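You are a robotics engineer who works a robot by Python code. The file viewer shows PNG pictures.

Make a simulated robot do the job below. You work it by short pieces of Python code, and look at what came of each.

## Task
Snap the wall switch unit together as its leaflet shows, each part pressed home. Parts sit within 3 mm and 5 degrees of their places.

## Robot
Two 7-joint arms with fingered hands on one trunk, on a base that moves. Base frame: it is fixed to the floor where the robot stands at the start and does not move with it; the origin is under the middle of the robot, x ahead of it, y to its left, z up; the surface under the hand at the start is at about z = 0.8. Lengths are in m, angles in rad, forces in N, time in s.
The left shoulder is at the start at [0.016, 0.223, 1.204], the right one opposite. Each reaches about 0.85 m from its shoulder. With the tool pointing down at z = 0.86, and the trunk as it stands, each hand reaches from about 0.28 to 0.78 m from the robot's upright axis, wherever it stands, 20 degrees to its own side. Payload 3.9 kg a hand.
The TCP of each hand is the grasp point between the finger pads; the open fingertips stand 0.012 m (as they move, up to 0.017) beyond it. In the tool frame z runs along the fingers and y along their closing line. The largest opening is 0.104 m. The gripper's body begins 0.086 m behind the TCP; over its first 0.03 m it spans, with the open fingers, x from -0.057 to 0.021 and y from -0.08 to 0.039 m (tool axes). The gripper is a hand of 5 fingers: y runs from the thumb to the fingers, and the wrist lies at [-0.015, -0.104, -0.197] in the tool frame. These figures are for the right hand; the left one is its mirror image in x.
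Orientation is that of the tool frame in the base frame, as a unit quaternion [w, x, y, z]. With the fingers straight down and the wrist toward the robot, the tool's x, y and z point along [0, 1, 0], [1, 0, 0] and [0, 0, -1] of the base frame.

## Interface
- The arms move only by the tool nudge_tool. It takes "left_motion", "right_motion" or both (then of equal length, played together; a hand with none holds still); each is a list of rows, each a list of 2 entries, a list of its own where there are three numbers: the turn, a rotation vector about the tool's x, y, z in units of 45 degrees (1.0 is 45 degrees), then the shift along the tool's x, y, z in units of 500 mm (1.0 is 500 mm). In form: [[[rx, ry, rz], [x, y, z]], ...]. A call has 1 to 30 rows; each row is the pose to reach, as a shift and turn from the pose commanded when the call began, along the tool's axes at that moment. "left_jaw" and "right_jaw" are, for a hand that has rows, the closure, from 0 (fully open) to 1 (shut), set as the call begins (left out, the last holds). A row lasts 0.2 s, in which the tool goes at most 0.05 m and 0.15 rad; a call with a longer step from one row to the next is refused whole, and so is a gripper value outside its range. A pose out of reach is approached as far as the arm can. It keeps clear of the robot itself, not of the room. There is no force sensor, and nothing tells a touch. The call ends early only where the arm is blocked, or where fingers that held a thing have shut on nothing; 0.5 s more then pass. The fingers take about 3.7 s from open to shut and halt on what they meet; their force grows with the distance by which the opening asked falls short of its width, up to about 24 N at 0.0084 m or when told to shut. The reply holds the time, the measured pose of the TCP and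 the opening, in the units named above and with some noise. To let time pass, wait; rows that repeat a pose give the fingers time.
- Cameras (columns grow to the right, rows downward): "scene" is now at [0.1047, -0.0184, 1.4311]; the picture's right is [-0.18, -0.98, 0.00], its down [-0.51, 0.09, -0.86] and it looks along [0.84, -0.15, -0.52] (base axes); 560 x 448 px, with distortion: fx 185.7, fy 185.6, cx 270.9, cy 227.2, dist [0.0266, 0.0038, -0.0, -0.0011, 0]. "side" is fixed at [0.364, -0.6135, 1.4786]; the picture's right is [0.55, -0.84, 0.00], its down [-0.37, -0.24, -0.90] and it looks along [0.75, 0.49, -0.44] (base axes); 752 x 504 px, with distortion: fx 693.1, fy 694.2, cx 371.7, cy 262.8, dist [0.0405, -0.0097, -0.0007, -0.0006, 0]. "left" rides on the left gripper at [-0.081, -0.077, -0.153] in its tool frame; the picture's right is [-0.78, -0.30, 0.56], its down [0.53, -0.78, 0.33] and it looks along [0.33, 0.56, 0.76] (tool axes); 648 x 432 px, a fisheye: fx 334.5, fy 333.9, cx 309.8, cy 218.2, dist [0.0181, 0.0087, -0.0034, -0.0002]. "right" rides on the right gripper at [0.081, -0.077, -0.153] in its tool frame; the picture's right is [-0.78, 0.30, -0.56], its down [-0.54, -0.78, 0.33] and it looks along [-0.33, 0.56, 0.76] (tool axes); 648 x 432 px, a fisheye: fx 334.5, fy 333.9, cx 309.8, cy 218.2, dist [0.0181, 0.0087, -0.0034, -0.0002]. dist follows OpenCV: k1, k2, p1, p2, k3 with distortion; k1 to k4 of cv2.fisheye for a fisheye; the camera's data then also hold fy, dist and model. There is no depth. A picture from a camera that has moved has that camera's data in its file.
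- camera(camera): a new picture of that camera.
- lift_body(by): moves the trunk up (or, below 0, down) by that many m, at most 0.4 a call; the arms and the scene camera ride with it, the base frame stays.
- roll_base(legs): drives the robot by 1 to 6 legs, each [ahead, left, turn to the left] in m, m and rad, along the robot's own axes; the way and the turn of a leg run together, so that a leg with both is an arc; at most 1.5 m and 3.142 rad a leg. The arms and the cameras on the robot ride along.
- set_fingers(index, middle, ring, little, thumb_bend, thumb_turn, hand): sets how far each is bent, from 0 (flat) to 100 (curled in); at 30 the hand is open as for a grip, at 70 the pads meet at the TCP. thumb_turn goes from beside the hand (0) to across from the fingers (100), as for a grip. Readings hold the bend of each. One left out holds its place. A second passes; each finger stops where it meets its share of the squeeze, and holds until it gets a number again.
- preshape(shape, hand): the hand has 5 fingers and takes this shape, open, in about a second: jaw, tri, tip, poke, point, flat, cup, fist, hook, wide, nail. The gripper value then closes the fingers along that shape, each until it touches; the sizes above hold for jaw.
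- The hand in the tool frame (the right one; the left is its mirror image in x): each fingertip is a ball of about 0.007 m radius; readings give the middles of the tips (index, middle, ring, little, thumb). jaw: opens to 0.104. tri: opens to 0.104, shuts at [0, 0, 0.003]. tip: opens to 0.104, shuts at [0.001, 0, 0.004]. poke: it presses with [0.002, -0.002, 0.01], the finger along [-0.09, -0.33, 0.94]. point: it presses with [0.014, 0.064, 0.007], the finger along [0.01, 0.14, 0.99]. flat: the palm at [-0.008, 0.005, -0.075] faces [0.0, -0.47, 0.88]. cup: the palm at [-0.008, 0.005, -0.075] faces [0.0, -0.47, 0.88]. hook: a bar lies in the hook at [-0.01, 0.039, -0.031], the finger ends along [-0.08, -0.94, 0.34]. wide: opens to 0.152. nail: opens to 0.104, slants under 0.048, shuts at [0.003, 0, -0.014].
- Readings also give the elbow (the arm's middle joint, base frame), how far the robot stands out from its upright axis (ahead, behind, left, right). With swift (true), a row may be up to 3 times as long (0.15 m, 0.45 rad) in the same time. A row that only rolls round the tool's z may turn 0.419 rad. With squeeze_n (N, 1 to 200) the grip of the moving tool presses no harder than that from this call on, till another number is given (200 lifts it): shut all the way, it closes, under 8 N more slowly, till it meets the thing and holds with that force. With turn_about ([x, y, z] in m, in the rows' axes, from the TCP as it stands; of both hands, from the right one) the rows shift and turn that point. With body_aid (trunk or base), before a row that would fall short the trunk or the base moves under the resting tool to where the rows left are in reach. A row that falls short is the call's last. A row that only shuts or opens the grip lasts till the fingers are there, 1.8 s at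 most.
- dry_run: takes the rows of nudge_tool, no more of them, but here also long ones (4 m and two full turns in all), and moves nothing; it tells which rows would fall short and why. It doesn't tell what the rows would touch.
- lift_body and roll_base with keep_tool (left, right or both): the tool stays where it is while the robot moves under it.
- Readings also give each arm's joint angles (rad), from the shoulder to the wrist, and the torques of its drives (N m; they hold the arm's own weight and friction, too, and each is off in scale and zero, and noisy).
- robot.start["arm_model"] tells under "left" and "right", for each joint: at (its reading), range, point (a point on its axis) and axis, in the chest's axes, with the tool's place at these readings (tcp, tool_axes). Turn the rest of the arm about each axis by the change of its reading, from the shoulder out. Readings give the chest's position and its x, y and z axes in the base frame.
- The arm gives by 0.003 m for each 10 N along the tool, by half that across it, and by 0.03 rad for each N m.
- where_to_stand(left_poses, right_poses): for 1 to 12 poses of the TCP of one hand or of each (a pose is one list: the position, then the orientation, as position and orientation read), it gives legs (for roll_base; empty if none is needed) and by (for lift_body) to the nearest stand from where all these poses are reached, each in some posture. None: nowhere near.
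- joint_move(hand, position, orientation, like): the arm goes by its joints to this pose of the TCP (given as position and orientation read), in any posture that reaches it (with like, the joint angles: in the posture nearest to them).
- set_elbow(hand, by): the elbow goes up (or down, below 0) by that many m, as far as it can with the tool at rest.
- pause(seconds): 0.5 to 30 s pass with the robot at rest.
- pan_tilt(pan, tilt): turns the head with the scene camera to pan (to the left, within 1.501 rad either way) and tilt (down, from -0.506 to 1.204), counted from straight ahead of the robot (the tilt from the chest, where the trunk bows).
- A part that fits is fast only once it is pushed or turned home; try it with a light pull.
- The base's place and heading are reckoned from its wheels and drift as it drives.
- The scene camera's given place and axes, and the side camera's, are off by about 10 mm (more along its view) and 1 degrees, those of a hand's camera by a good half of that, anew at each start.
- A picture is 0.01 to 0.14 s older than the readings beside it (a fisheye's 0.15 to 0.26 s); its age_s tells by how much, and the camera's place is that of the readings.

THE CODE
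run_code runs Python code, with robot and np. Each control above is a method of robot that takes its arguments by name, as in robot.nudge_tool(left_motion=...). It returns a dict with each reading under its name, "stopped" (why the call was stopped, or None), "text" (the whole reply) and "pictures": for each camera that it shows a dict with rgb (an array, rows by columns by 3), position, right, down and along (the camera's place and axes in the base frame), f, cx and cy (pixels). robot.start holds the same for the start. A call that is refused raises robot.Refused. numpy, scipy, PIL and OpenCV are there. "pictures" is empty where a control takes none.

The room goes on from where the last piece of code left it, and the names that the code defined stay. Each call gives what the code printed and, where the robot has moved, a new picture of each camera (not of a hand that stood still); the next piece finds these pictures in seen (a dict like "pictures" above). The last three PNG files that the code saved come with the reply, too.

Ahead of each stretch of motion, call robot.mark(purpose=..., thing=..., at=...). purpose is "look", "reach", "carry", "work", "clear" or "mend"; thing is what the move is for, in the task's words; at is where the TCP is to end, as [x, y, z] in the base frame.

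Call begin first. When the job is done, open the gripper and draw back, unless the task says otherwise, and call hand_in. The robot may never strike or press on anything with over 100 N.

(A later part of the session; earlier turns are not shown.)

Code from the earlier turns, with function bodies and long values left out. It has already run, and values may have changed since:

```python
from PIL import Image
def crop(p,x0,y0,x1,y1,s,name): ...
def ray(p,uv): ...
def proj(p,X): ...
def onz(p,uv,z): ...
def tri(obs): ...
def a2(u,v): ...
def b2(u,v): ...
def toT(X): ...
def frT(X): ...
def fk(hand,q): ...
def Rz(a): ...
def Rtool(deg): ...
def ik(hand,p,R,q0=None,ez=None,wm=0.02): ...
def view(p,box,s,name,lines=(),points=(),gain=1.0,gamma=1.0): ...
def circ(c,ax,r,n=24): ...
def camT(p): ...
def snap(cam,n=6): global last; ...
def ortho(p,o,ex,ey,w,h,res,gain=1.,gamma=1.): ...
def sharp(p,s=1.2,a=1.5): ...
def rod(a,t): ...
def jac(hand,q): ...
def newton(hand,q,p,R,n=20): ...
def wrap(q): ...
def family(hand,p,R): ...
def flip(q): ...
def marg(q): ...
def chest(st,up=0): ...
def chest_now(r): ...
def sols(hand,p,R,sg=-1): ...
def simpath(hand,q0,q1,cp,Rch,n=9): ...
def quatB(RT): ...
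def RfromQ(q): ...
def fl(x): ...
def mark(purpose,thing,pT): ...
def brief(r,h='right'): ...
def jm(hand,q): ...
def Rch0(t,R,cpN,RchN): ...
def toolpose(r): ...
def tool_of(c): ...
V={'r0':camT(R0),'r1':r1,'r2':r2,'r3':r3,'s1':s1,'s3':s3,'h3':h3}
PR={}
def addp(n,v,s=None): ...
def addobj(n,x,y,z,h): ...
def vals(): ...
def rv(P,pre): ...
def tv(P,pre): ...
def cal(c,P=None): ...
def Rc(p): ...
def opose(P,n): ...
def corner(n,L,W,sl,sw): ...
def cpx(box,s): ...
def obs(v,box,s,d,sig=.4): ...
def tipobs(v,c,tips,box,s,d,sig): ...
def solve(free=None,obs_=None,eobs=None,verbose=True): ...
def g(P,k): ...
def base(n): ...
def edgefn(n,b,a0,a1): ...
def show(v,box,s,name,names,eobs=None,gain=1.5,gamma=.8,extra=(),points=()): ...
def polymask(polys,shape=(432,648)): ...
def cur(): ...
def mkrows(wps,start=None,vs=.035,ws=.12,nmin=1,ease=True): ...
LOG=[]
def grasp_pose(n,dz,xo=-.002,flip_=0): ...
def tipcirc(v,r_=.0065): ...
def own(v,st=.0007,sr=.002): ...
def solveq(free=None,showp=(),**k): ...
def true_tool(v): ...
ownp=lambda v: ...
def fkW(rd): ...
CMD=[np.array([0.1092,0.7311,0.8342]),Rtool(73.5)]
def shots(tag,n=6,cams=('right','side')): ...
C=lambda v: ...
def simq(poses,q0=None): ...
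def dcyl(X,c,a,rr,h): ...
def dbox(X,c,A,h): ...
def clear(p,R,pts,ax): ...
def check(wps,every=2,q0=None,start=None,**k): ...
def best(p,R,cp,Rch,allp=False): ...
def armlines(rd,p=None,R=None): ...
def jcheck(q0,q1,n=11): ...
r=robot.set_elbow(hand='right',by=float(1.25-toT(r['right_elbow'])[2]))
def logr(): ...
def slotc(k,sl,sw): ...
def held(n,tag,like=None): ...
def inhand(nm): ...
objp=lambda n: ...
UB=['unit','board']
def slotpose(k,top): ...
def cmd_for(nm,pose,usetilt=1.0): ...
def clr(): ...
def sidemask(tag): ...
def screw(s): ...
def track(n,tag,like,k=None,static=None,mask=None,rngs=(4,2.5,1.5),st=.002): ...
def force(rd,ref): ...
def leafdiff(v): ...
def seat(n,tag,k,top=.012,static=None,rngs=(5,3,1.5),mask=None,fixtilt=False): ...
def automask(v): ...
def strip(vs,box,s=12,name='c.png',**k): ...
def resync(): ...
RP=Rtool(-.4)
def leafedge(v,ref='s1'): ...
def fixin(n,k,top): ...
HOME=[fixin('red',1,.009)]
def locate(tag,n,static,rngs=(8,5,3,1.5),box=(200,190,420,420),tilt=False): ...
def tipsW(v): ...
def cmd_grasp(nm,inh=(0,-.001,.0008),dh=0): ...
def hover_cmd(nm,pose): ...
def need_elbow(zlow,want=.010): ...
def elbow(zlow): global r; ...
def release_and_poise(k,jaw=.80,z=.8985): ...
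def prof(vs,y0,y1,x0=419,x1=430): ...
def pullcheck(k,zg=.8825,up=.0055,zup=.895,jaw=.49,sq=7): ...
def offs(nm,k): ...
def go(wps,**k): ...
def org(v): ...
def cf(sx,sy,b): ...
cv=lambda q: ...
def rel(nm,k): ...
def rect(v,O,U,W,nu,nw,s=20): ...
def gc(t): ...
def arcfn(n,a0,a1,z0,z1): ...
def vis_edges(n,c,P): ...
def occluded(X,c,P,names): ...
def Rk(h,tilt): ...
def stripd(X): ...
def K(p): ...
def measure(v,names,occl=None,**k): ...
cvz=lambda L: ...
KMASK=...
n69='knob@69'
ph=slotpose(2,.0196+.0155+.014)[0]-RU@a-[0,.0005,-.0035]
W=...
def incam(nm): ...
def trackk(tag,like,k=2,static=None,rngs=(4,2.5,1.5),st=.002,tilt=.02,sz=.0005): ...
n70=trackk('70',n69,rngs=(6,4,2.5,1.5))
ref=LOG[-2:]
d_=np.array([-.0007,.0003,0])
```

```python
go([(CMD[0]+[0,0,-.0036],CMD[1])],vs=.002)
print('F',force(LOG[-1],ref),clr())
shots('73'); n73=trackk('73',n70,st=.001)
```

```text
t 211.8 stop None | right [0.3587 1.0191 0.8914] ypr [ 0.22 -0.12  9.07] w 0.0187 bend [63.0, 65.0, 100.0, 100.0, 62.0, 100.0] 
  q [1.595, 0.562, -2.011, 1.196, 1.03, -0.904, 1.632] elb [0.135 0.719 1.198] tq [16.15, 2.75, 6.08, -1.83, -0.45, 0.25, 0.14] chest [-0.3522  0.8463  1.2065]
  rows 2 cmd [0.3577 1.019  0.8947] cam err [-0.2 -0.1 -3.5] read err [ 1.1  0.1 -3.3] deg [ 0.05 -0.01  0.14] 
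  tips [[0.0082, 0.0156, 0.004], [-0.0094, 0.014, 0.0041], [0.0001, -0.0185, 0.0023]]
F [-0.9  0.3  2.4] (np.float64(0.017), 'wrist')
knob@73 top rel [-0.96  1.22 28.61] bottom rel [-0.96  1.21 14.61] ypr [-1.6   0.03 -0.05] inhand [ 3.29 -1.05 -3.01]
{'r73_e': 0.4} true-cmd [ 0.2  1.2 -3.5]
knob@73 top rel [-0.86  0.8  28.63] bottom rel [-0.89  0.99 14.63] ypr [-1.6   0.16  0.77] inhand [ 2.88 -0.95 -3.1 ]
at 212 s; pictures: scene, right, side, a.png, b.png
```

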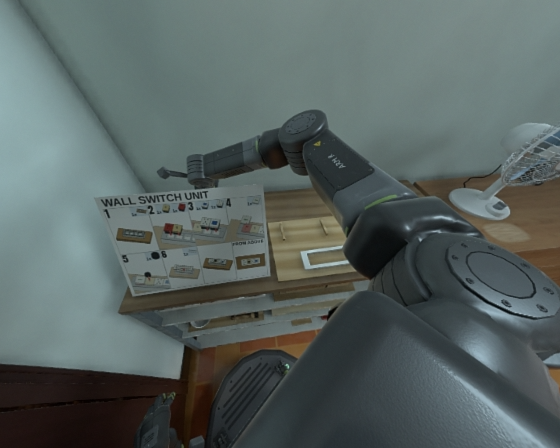

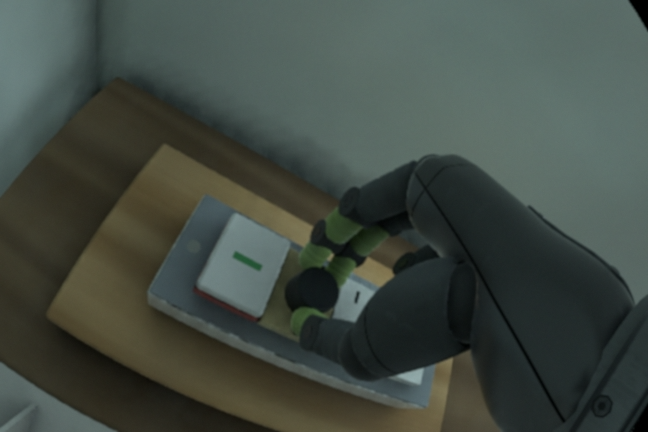

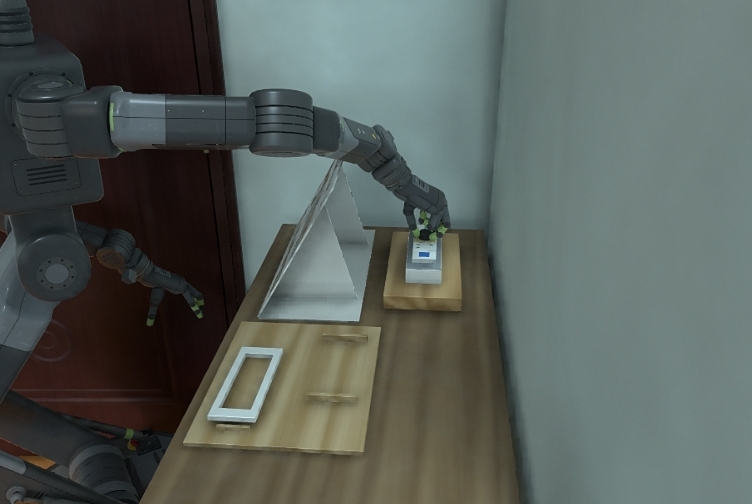

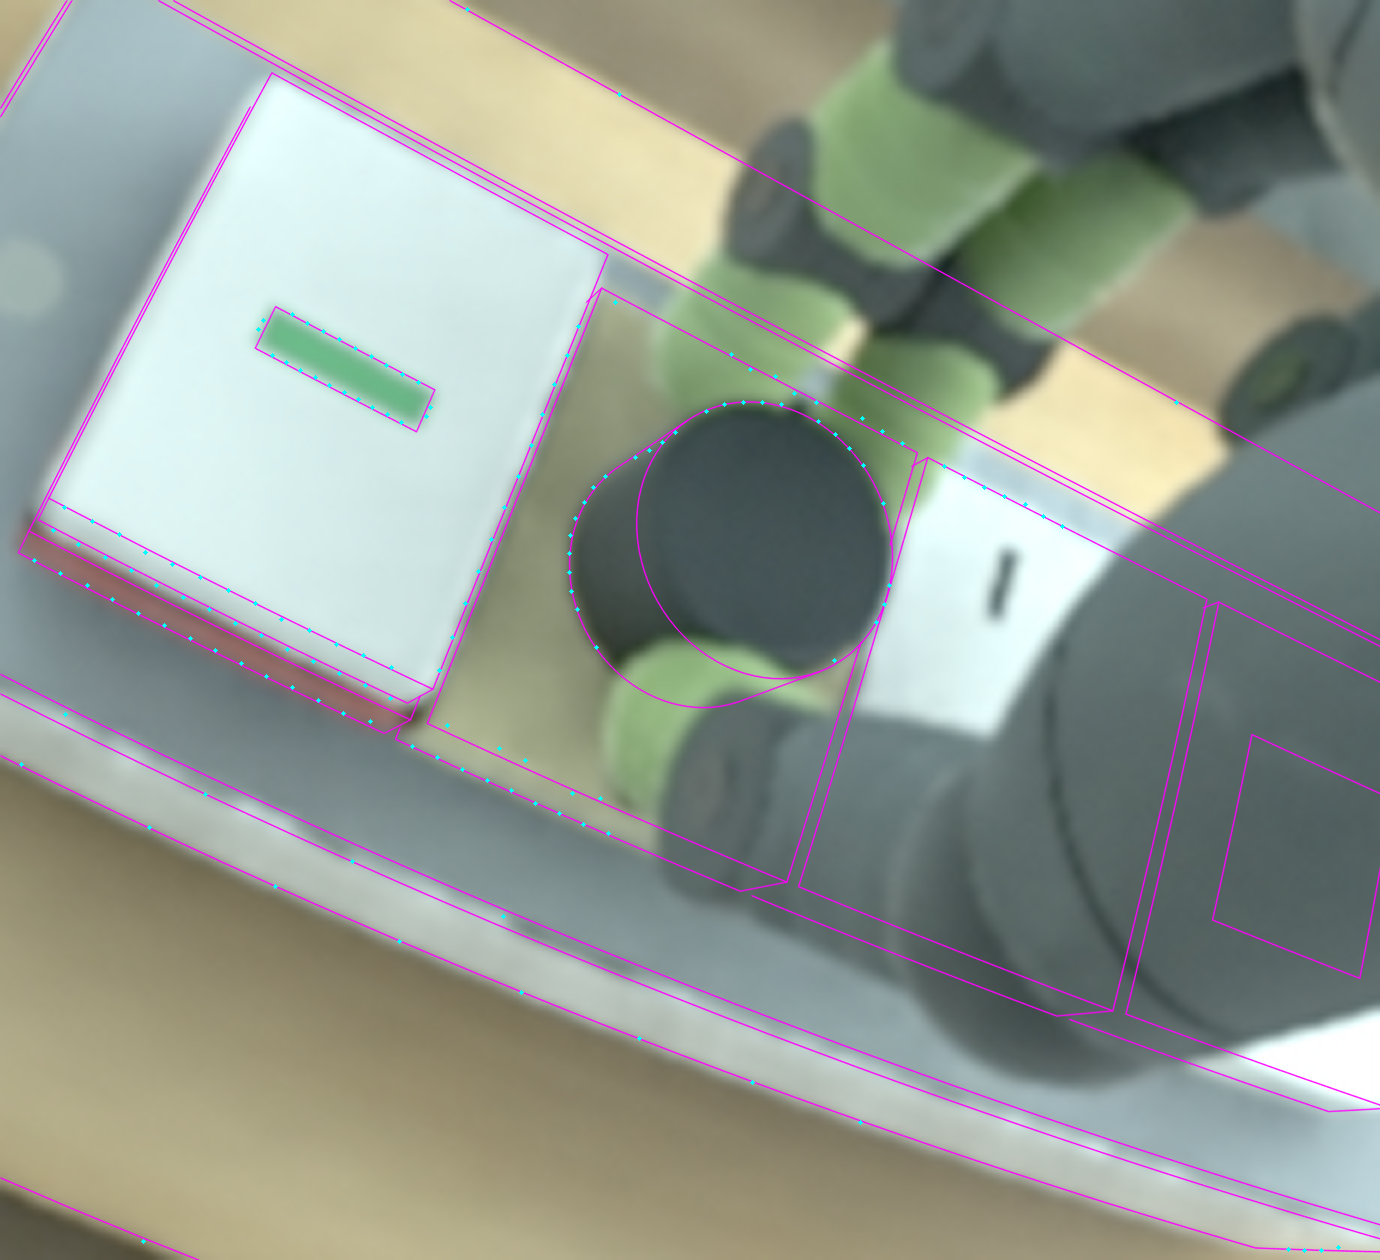

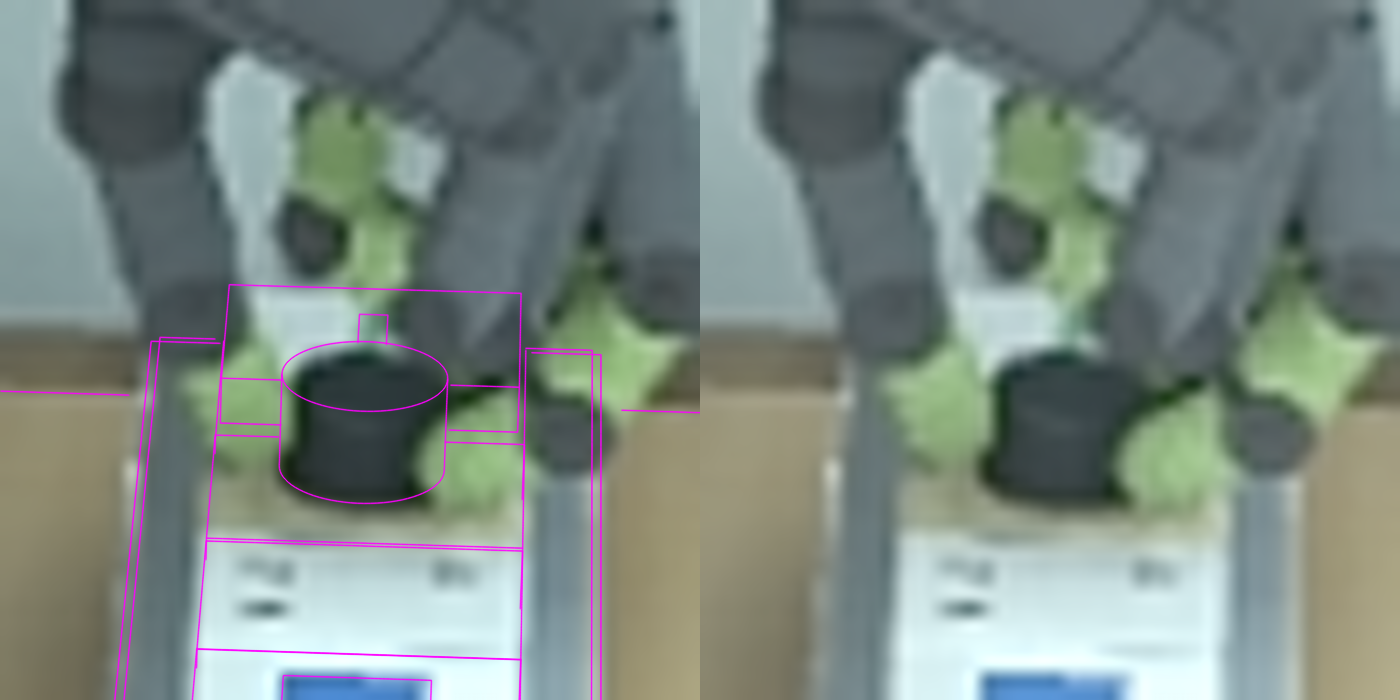

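```python
PP=slotpose(2,0)[0]
mark('work','knob',np.r_[PP[:2],.8962])
go([tuple(CMD)],jaw=.68,sq=200)
go([(CMD[0]+[0,0,.012],Rk(0,6)),([PP[0]-.0015,PP[1]-.0003,.9135],RP)],nmin=3)
go([tuple(CMD)],jaw=.98)
shots('74')
def seatk(tag,top,mask=None):
    v='r'+tag; sidemask(tag); V[v]['mask']=automask(v) if mask is None else mask; static=UB+HOME
    for i in range(3): PR[f'o{v}_t{i}'][2]=.001
    nm='knob@'+tag; addobj(nm,*slotpose(2,top)[0],0)
    for rng in (4,2.5,1.5):
        E=[e for e in measure(v,static+[nm],rng=rng) if e[-1]!=nm]; det,_=solve(ownp(v),[],E,verbose=False)
    print({a:round(float(np.sqrt((e**2).mean())),2) for a,e in det.items()},'true-cmd',((true_tool(v)[0]-V[v]['rd']['cmd'][0])*1000).round(1),'inhand',(inhand(nm)[0]*1000).round(1))
    show(v,(190,200,420,410),5,'a.png',static+[nm],eobs=E,gain=1.7,gamma=.65,extra=tipcirc(v)); u=proj(C('s'+tag),slotpose(2,.03)[0])[0].astype(int)
    a=show('s'+tag,(u[0]-25,u[1]-25,u[0]+25,u[1]+25),14,None,static+[nm],eobs=E,gain=1.3); b=view(V['s'+tag],(u[0]-25,u[1]-25,u[0]+25,u[1]+25),14,None,gain=1.3,gamma=.7)
    Image.fromarray(np.hstack([a,b])).save('b.png'); return nm
n74=seatk('74',.0275); need_elbow(.905)
```

```text
t 214.2 stop None | right [0.3584 1.0188 0.8901] ypr [ 0.21 -0.01  9.1 ] w 0.0343 bend [57.0, 57.0, 95.0, 96.0, 57.0, 100.0] 
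  q [1.595, 0.56, -2.011, 1.196, 1.028, -0.906, 1.634] elb [0.135 0.719 1.198] tq [17.97, 2.22, 6.84, -1.5, -0.5, 0.36, 0.19] chest [-0.352   0.8462  1.2065]
  rows 1 cmd [0.3577 1.019  0.8947] cam err [ 0.2 -0.2 -3.1] read err [ 0.8 -0.2 -4.6] deg [-0.08  0.03  0.14] 
  tips [[0.0097, 0.0248, 0.0043], [-0.0084, 0.0239, 0.004], [-0.0012, -0.0239, 0.0026]]
t 215.3 stop None | right [0.3588 1.0205 0.9091] ypr [-0.57  0.08  0.14] w 0.0343 bend [57.0, 57.0, 95.0, 96.0, 57.0, 100.0] 
  q [1.632, 0.469, -2.016, 1.114, 1.105, -1.065, 1.515] elb [0.129 0.748 1.21 ] tq [18.14, 2.9, 6.26, -1.62, -0.58, 0.41, 0.2] chest [-0.352   0.8462  1.2065]
  rows 3 cmd [0.3563 1.0215 0.9135] cam err [ 0.1 -0.5 -3.8] read err [ 2.5 -1.  -4.4] deg [ 0.14 -0.03 -0.27] 
  tips [[0.0097, 0.0248, 0.0043], [-0.0084, 0.0239, 0.004], [-0.0012, -0.0239, 0.0026]]
t 217.3 stop None | right [0.3587 1.0207 0.909 ] ypr [-0.46  0.05  0.25] w 0.004 bend [70.0, 71.0, 96.0, 97.0, 68.0, 100.0] 
  q [1.632, 0.469, -2.016, 1.115, 1.105, -1.063, 1.515] elb [0.129 0.748 1.21 ] tq [18.22, 2.39, 6.4, -1.83, -0.54, 0.34, 0.19] chest [-0.352   0.8464  1.2065]
  rows 1 cmd [0.3563 1.0215 0.9135] cam err [-0.  -0.3 -3.9] read err [ 2.4 -0.8 -4.5] deg [ 0.17 -0.02 -0.25] 
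  tips [[0.0074, 0.0068, 0.0021], [-0.0092, 0.0065, 0.0032], [0.0001, -0.0059, 0.0017]]
{'r74_e': 0.4} true-cmd [ 0.1  1.3 -4.1] inhand [-1.1  1.4 15.7]
clearance at low pose now 0.025 raise by -0.037
at 217 s; pictures: scene, right, side, a.png, b.png
```

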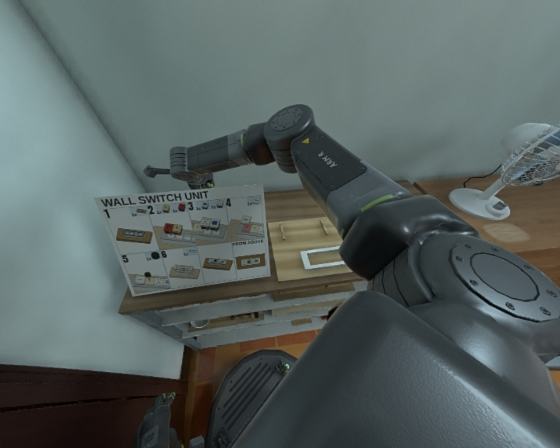

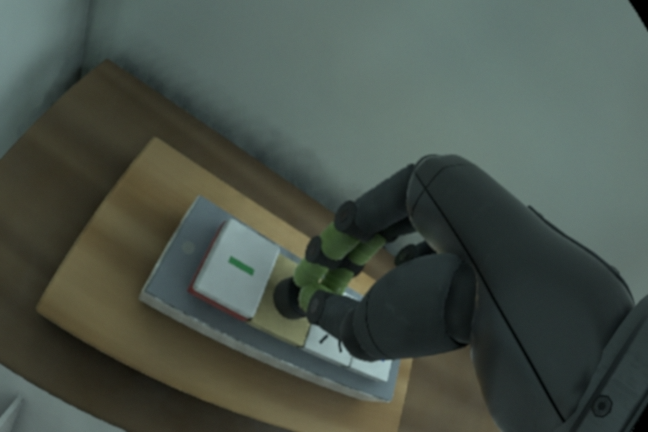

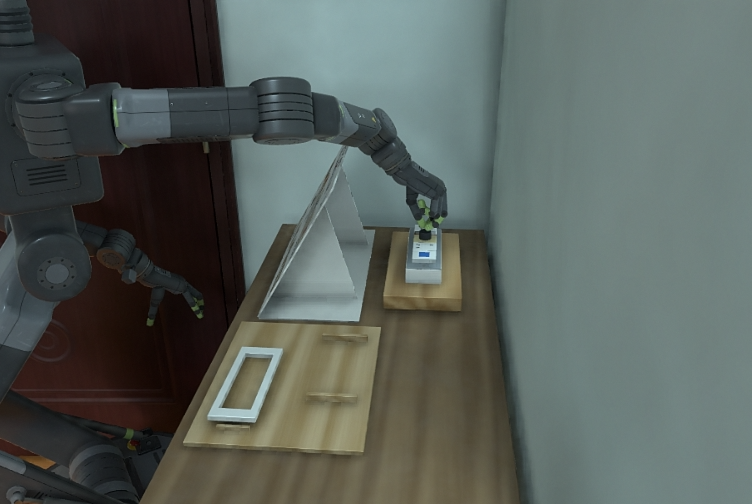

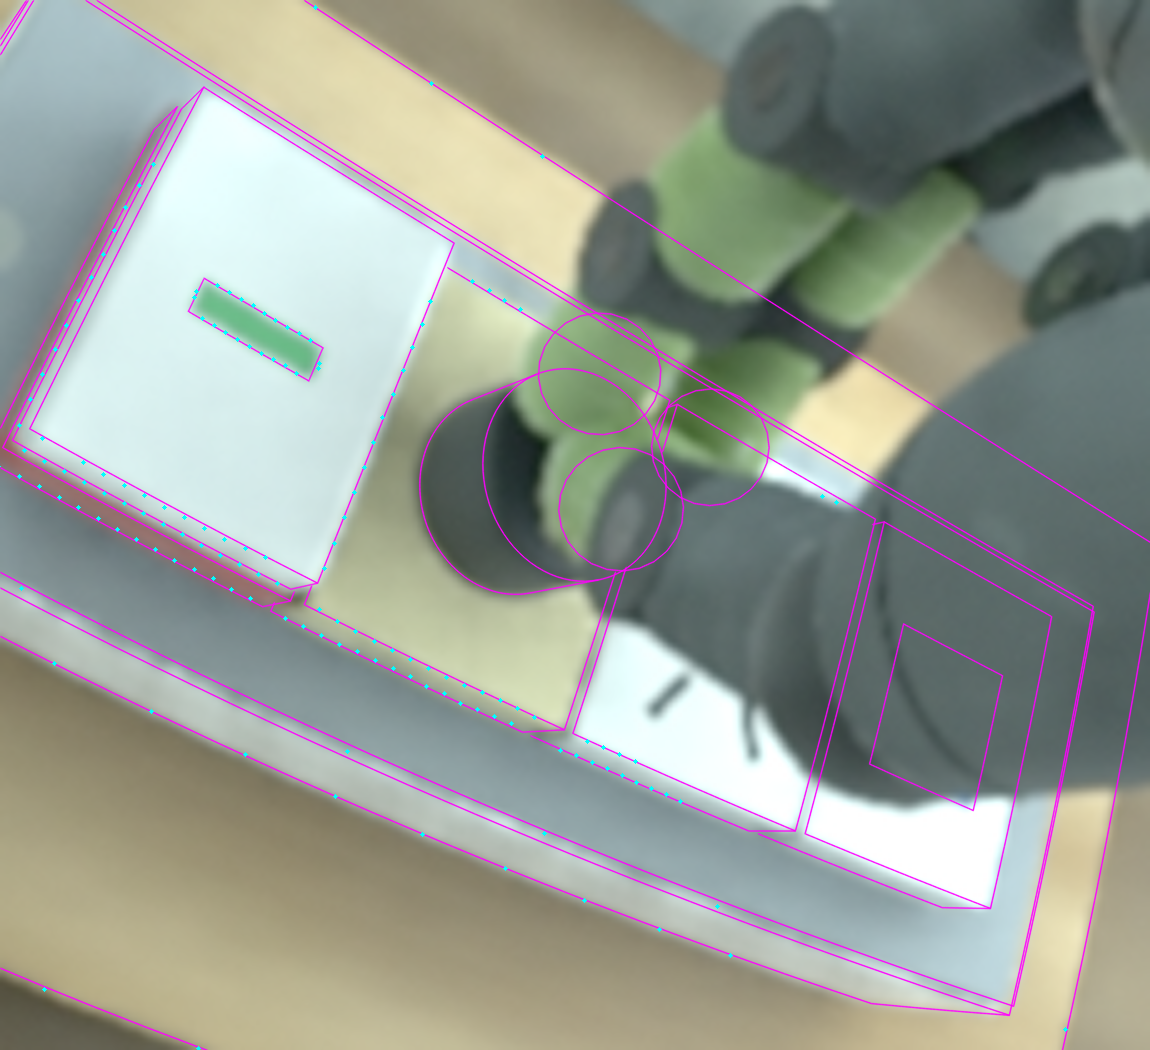

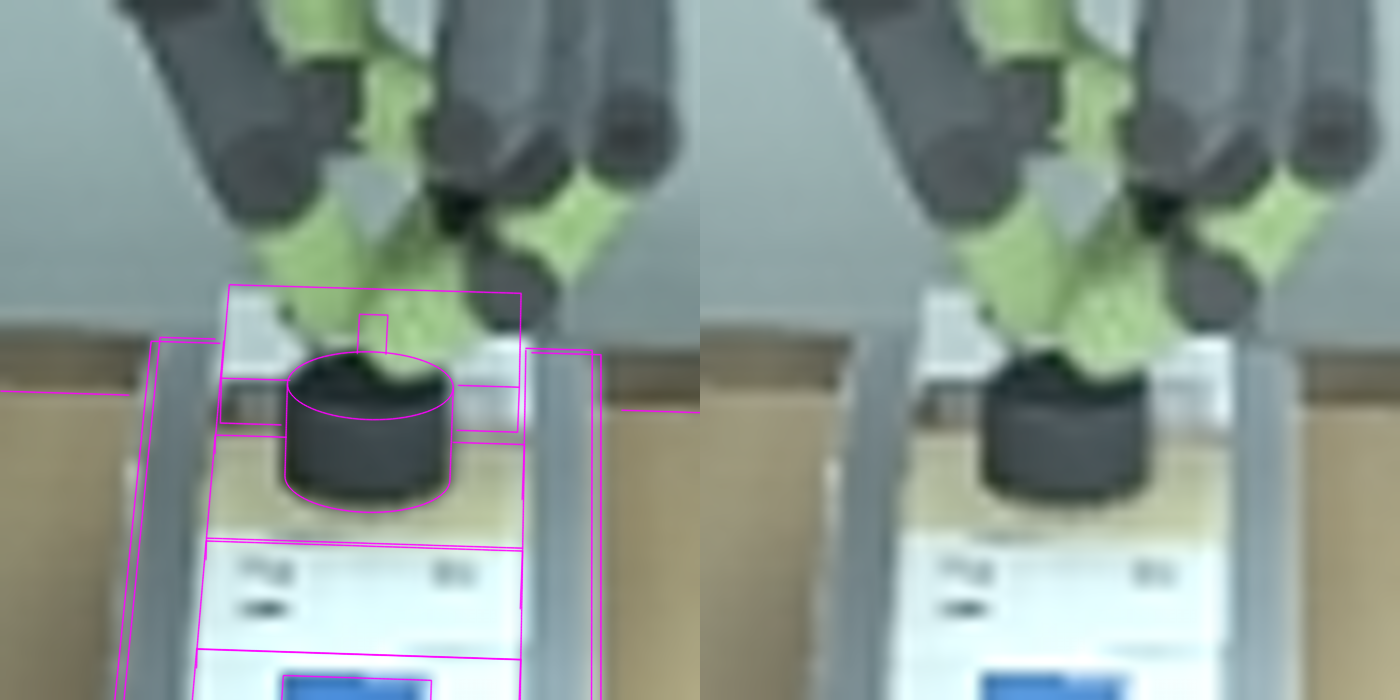

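```python
ref=LOG[-2:]
go([(np.r_[CMD[0][:2]+[-.001,0],.8962],RP)],vs=.004)
print('F',force(LOG[-1],ref),clr())
shots('75'); n75=seatk('75',.0262)
```

```text
t 218.8 stop None | right [0.3573 1.022  0.9047] ypr [-0.56 -0.75  0.64] w 0.0023 bend [70.0, 70.0, 95.0, 96.0, 69.0, 100.0] 
  q [1.616, 0.466, -2.012, 1.103, 1.084, -1.051, 1.527] elb [0.128 0.749 1.204] tq [5.26, 1.76, 1.81, 0.21, 1.19, 0.25, 0.0] chest [-0.3533  0.8467  1.2065]
  rows 6 cmd [0.3553 1.0215 0.8962] cam err [2.3 0.7 9.1] read err [2.1 0.5 8.5] deg [ 0.61 -0.61 -0.3 ] 
  tips [[0.009, 0.008, 0.0043], [-0.0087, 0.0078, 0.0043], [-0.0003, -0.009, 0.0034]]
F [-0.5 -1.3 20. ] (np.float64(0.024), 'wrist')
{'r75_e': 0.35} true-cmd [1.2 1.6 8.9] inhand [-1.5  1.2 12.8]
at 219 s; pictures: scene, right, side, a.png, b.png
```

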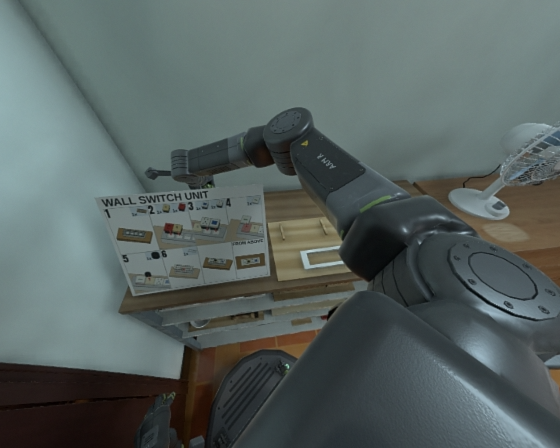

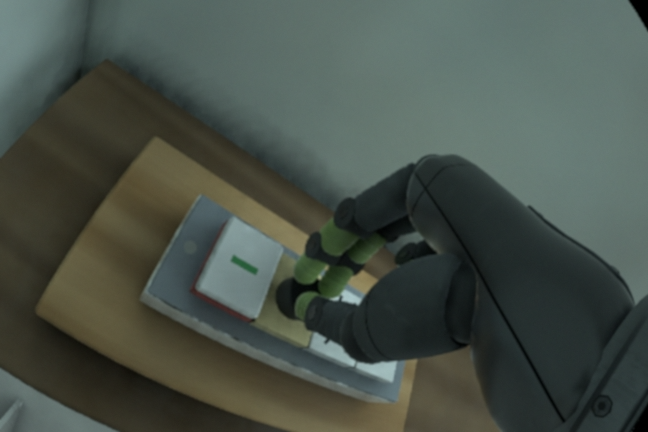

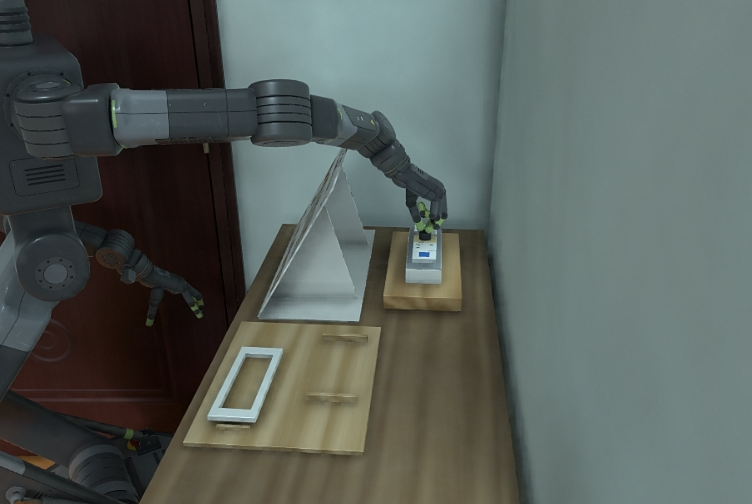

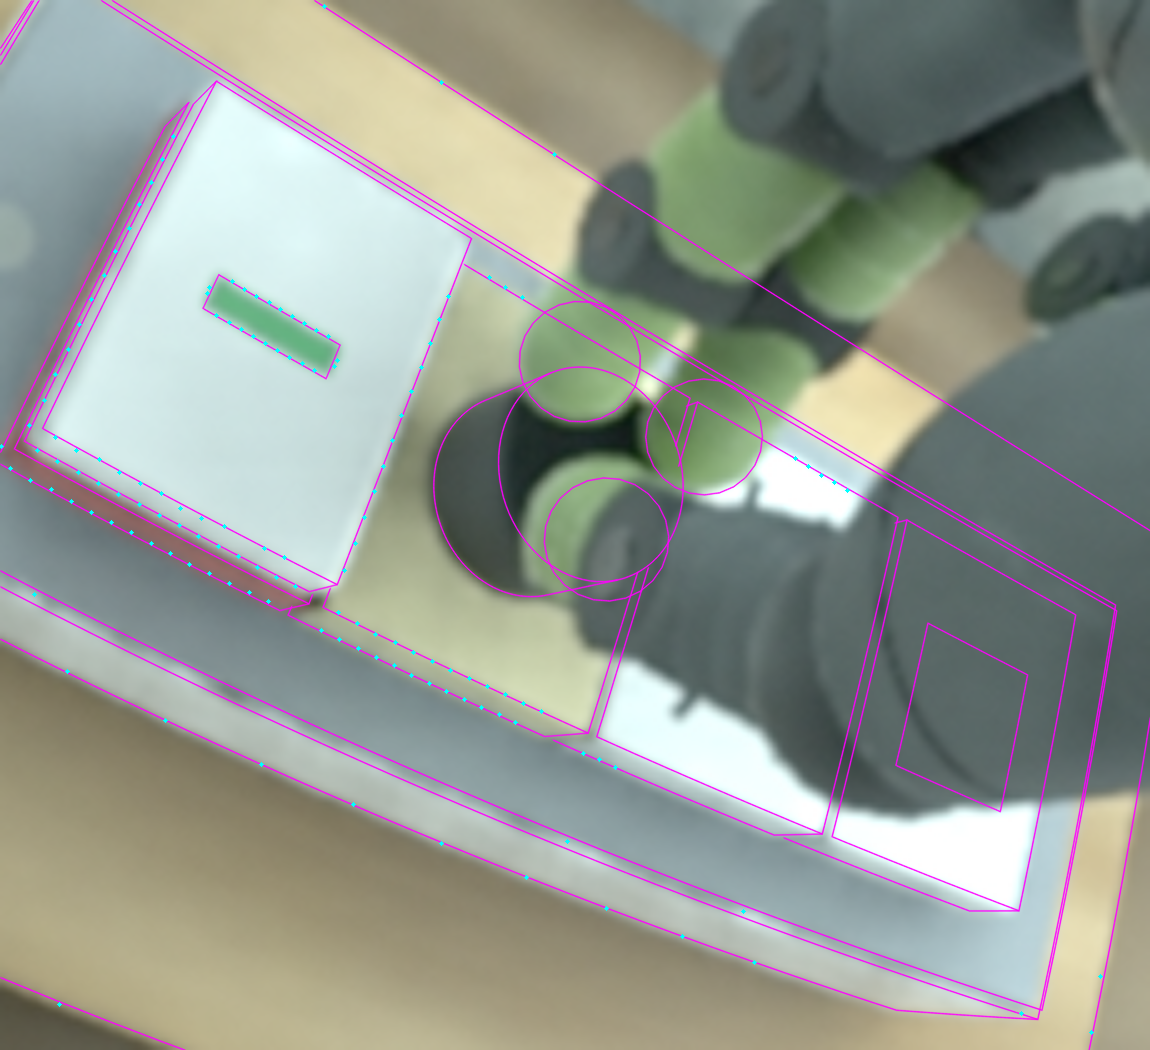

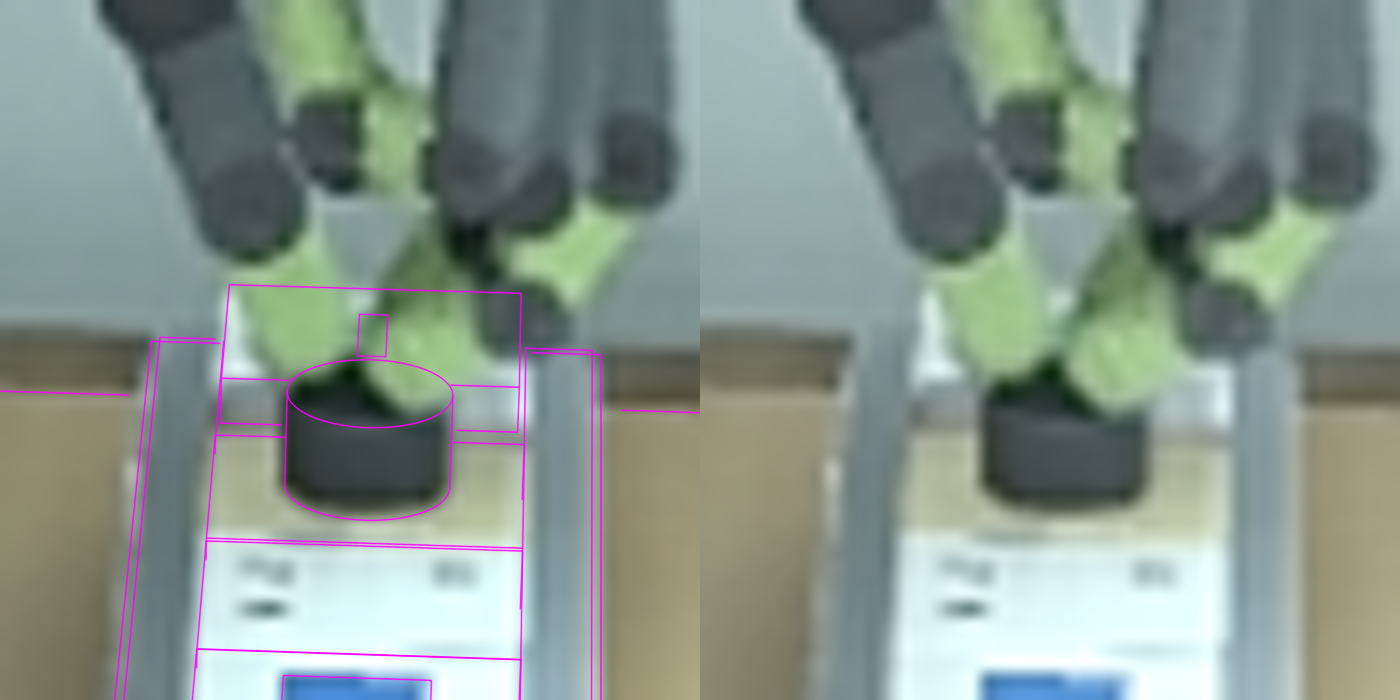

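```python
xy=np.array([.3578,1.0208])
mark('work','knob',np.r_[xy,.8975])
go([(np.r_[CMD[0][:2],.9125],RP)],nmin=2)
if r['stopped']: print('stopped')
go([tuple(CMD)],jaw=.68)
go([(np.r_[xy,.8962],RP)],nmin=3)
rf=LOG[-3:]
shots('76'); n76=seatk('76',.0265)
go([tuple(CMD)],jaw=1.0,sq=3); print('F',force(LOG[-1],rf))
shots('77'); n77=seatk('77',.0265)
```

```text
t 219.7 stop None | right [0.3557 1.0193 0.9088] ypr [-0.46 -0.25  0.05] w 0.0013 bend [69.0, 68.0, 95.0, 96.0, 69.0, 100.0] 
  q [1.627, 0.476, -2.004, 1.124, 1.093, -1.072, 1.518] elb [0.132 0.744 1.21 ] tq [17.72, 2.56, 6.6, -2.07, -0.46, 0.41, 0.13] chest [-0.3515  0.8472  1.2072]
  rows 2 cmd [0.3553 1.0215 0.9125] cam err [ 1.  -0.3 -3.5] read err [ 0.4 -2.1 -3.7] deg [ 0.25 -0.02 -0.16] 
  tips [[0.008, 0.0076, 0.0044], [-0.0093, 0.0093, 0.0042], [-0.0003, -0.009, 0.0034]]
t 220.7 stop None | right [0.3559 1.0192 0.9092] ypr [-0.46 -0.17  0.19] w 0.0332 bend [57.0, 57.0, 95.0, 96.0, 58.0, 100.0] 
  q [1.627, 0.476, -2.004, 1.124, 1.093, -1.072, 1.517] elb [0.132 0.744 1.209] tq [18.23, 2.74, 6.37, -1.89, -0.53, 0.34, 0.18] chest [-0.3513  0.8473  1.2073]
  rows 1 cmd [0.3553 1.0215 0.9125] cam err [ 1.3 -0.4 -3.2] read err [ 0.6 -2.2 -3.3] deg [ 0.27 -0.   -0.17] 
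  tips [[0.0093, 0.0236, 0.0043], [-0.01, 0.0241, 0.0042], [0.0004, -0.0247, 0.0033]]
t 221.9 stop None | right [0.3588 1.0203 0.8933] ypr [-0.46 -0.17  0.19] w 0.0334 bend [57.0, 57.0, 95.0, 96.0, 58.0, 100.0] 
  q [1.607, 0.459, -2.035, 1.091, 1.098, -1.031, 1.527] elb [0.131 0.75  1.202] tq [17.94, 3.03, 6.2, -1.92, -0.56, 0.35, 0.21] chest [-0.3514  0.8474  1.2072]
  rows 3 cmd [0.3578 1.0208 0.8962] cam err [ 0.6  0.  -3.1] read err [ 1.  -0.5 -2.9] deg [ 0.21  0.03 -0.14] 
  tips [[0.0093, 0.0236, 0.0043], [-0.01, 0.0241, 0.0042], [0.0004, -0.0247, 0.0033]]
{'r76_e': 0.4} true-cmd [-0.2  1.4 -2.9] inhand [-0.4  0.2  0.6]
t 223.4 stop None | right [0.3591 1.0199 0.8931] ypr [-0.46 -0.17  0.19] w 0.0186 bend [63.0, 64.0, 97.0, 98.0, 62.0, 100.0] 
  q [1.607, 0.459, -2.035, 1.091, 1.098, -1.031, 1.527] elb [0.128 0.752 1.201] tq [17.91, 1.97, 6.28, -1.74, -0.38, 0.35, 0.15] chest [-0.3512  0.8473  1.2072]
  rows 1 cmd [0.3578 1.0208 0.8962] cam err [ 0.8 -0.4 -3.3] read err [ 1.3 -0.9 -3.1] deg [ 0.2   0.04 -0.18] 
  tips [[0.0074, 0.0168, 0.0038], [-0.0089, 0.0151, 0.0033], [0.0004, -0.0193, 0.003]]
F [ 1.  -0.  -0.1]
{'r77_e': 0.4} true-cmd [ 0.3  0.5 -3.2] inhand [ 0.4 -0.3  0.3]
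at 223 s; pictures: scene, right, side, a.png, b.png
```

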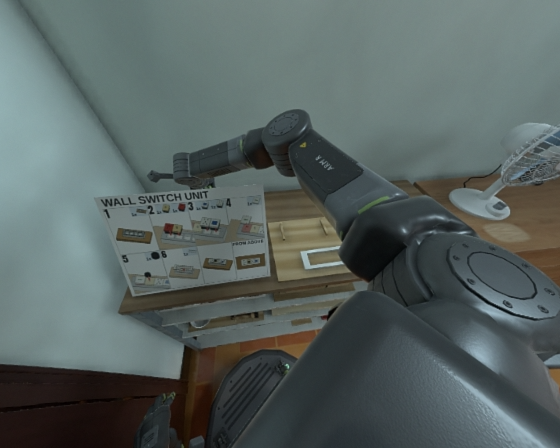

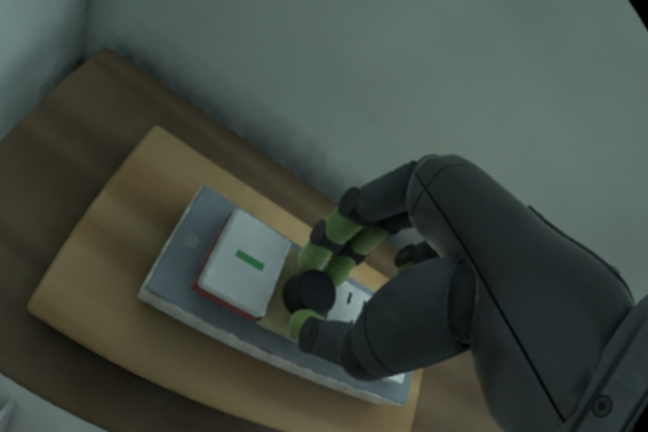

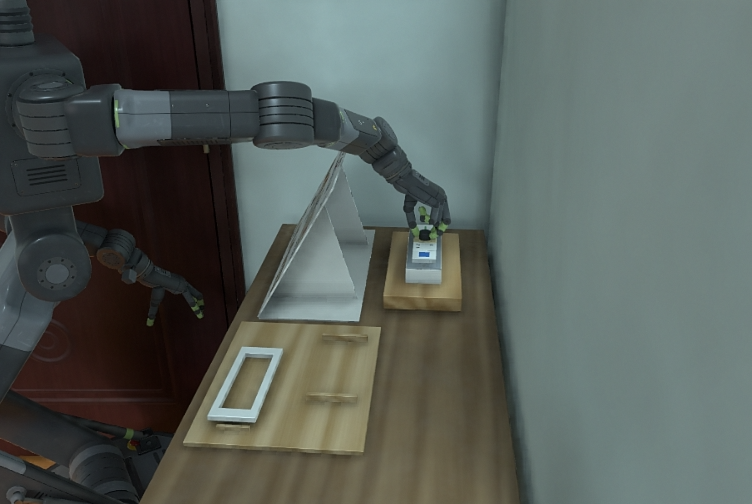

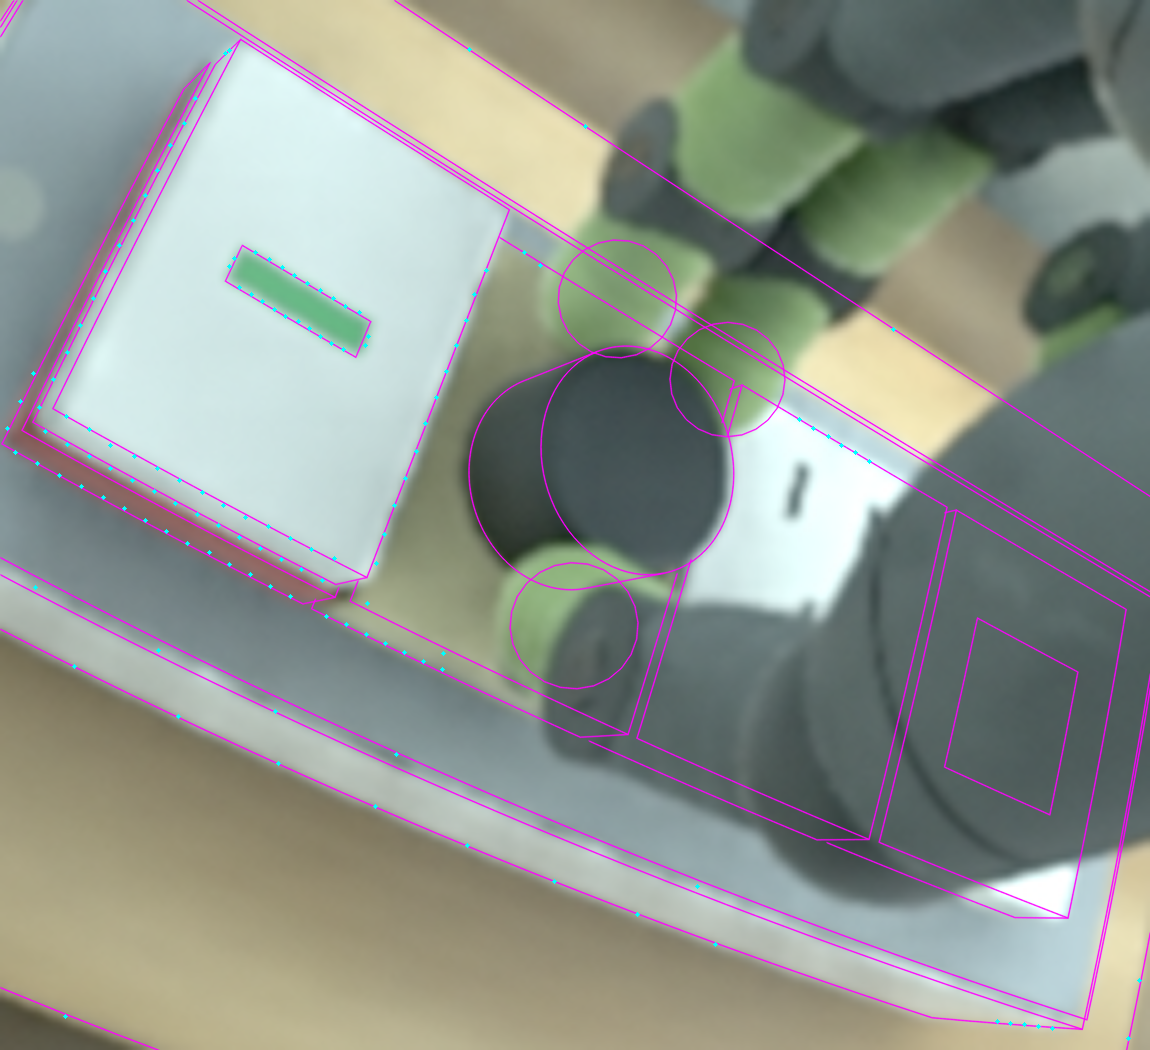

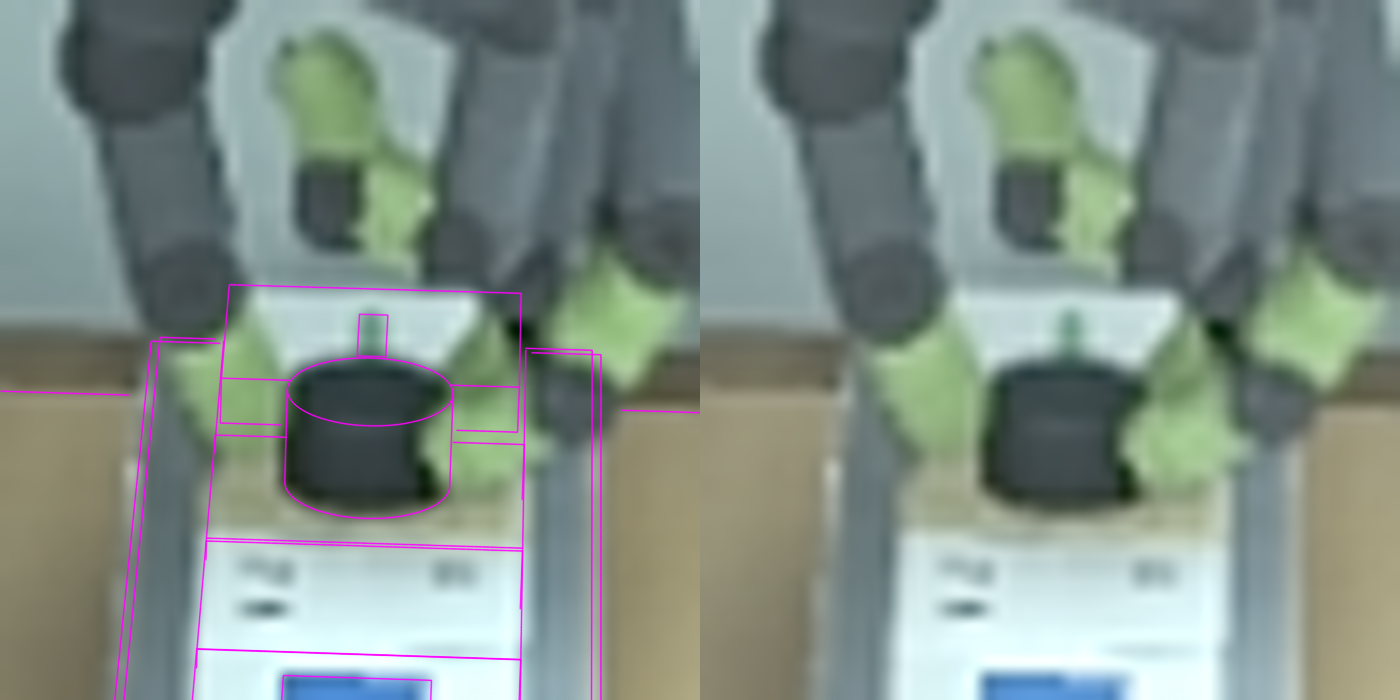

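```python
go([(CMD[0]+[0,0,.0016],RP)],nmin=2); print('F',force(LOG[-1],rf))
shots('78'); n78=seatk('78',.0265)
def kedge(t):
    im=V['s'+t]['rgb'].astype(float)[:,422:427].mean((1,2)); lin=(im/128)**2.2
    return im[226:244].round().astype(int)
for t in ('73','74','75','76','77','78'): print(t,kedge(t))
```

```text
t 224.1 stop None | right [0.3595 1.0206 0.8933] ypr [-0.46 -0.14  0.08] w 0.0179 bend [64.0, 64.0, 98.0, 99.0, 62.0, 100.0] 
  q [1.609, 0.459, -2.033, 1.091, 1.1, -1.031, 1.525] elb [0.129 0.753 1.205] tq [19.04, 2.77, 6.71, -1.84, -0.56, 0.31, 0.16] chest [-0.3511  0.8473  1.2072]
  rows 2 cmd [0.3578 1.0208 0.8978] cam err [-0.1 -1.2 -4.5] read err [ 1.7 -0.2 -4.5] deg [ 0.21  0.01 -0.28] 
  tips [[0.0074, 0.0168, 0.0038], [-0.0089, 0.0144, 0.0035], [-0.0003, -0.0197, 0.0026]]
F [ 0.9  0.5 -2. ]
{'r78_e': 0.38} true-cmd [ 0.2  0.6 -4.9] inhand [ 0.4 -0.3  0.2]
73 [114 113 116  40  27  28  28  32  34  30  29  29  27  24  54  94 109 133]
74 [ 94  97 108  56  30  21  21  38  40  38  37  36  34  31  82 115 132 161]
75 [ 91  89  94  78  54  35  20  23  43  38  36  35  33  26  57 125 127 165]
76 [132 121 124  77  30  33  33  35  40  35  34  33  31  25  48 101 121 143]
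77 [133 123 124  76  28  32  31  33  39  34  33  32  30  25  47 100 115 139]
78 [134 124 125  76  28  32  31  33  40  34  34  33  30  24  49 104 113 141]
at 224 s; pictures: scene, side, a.png, b.png
```

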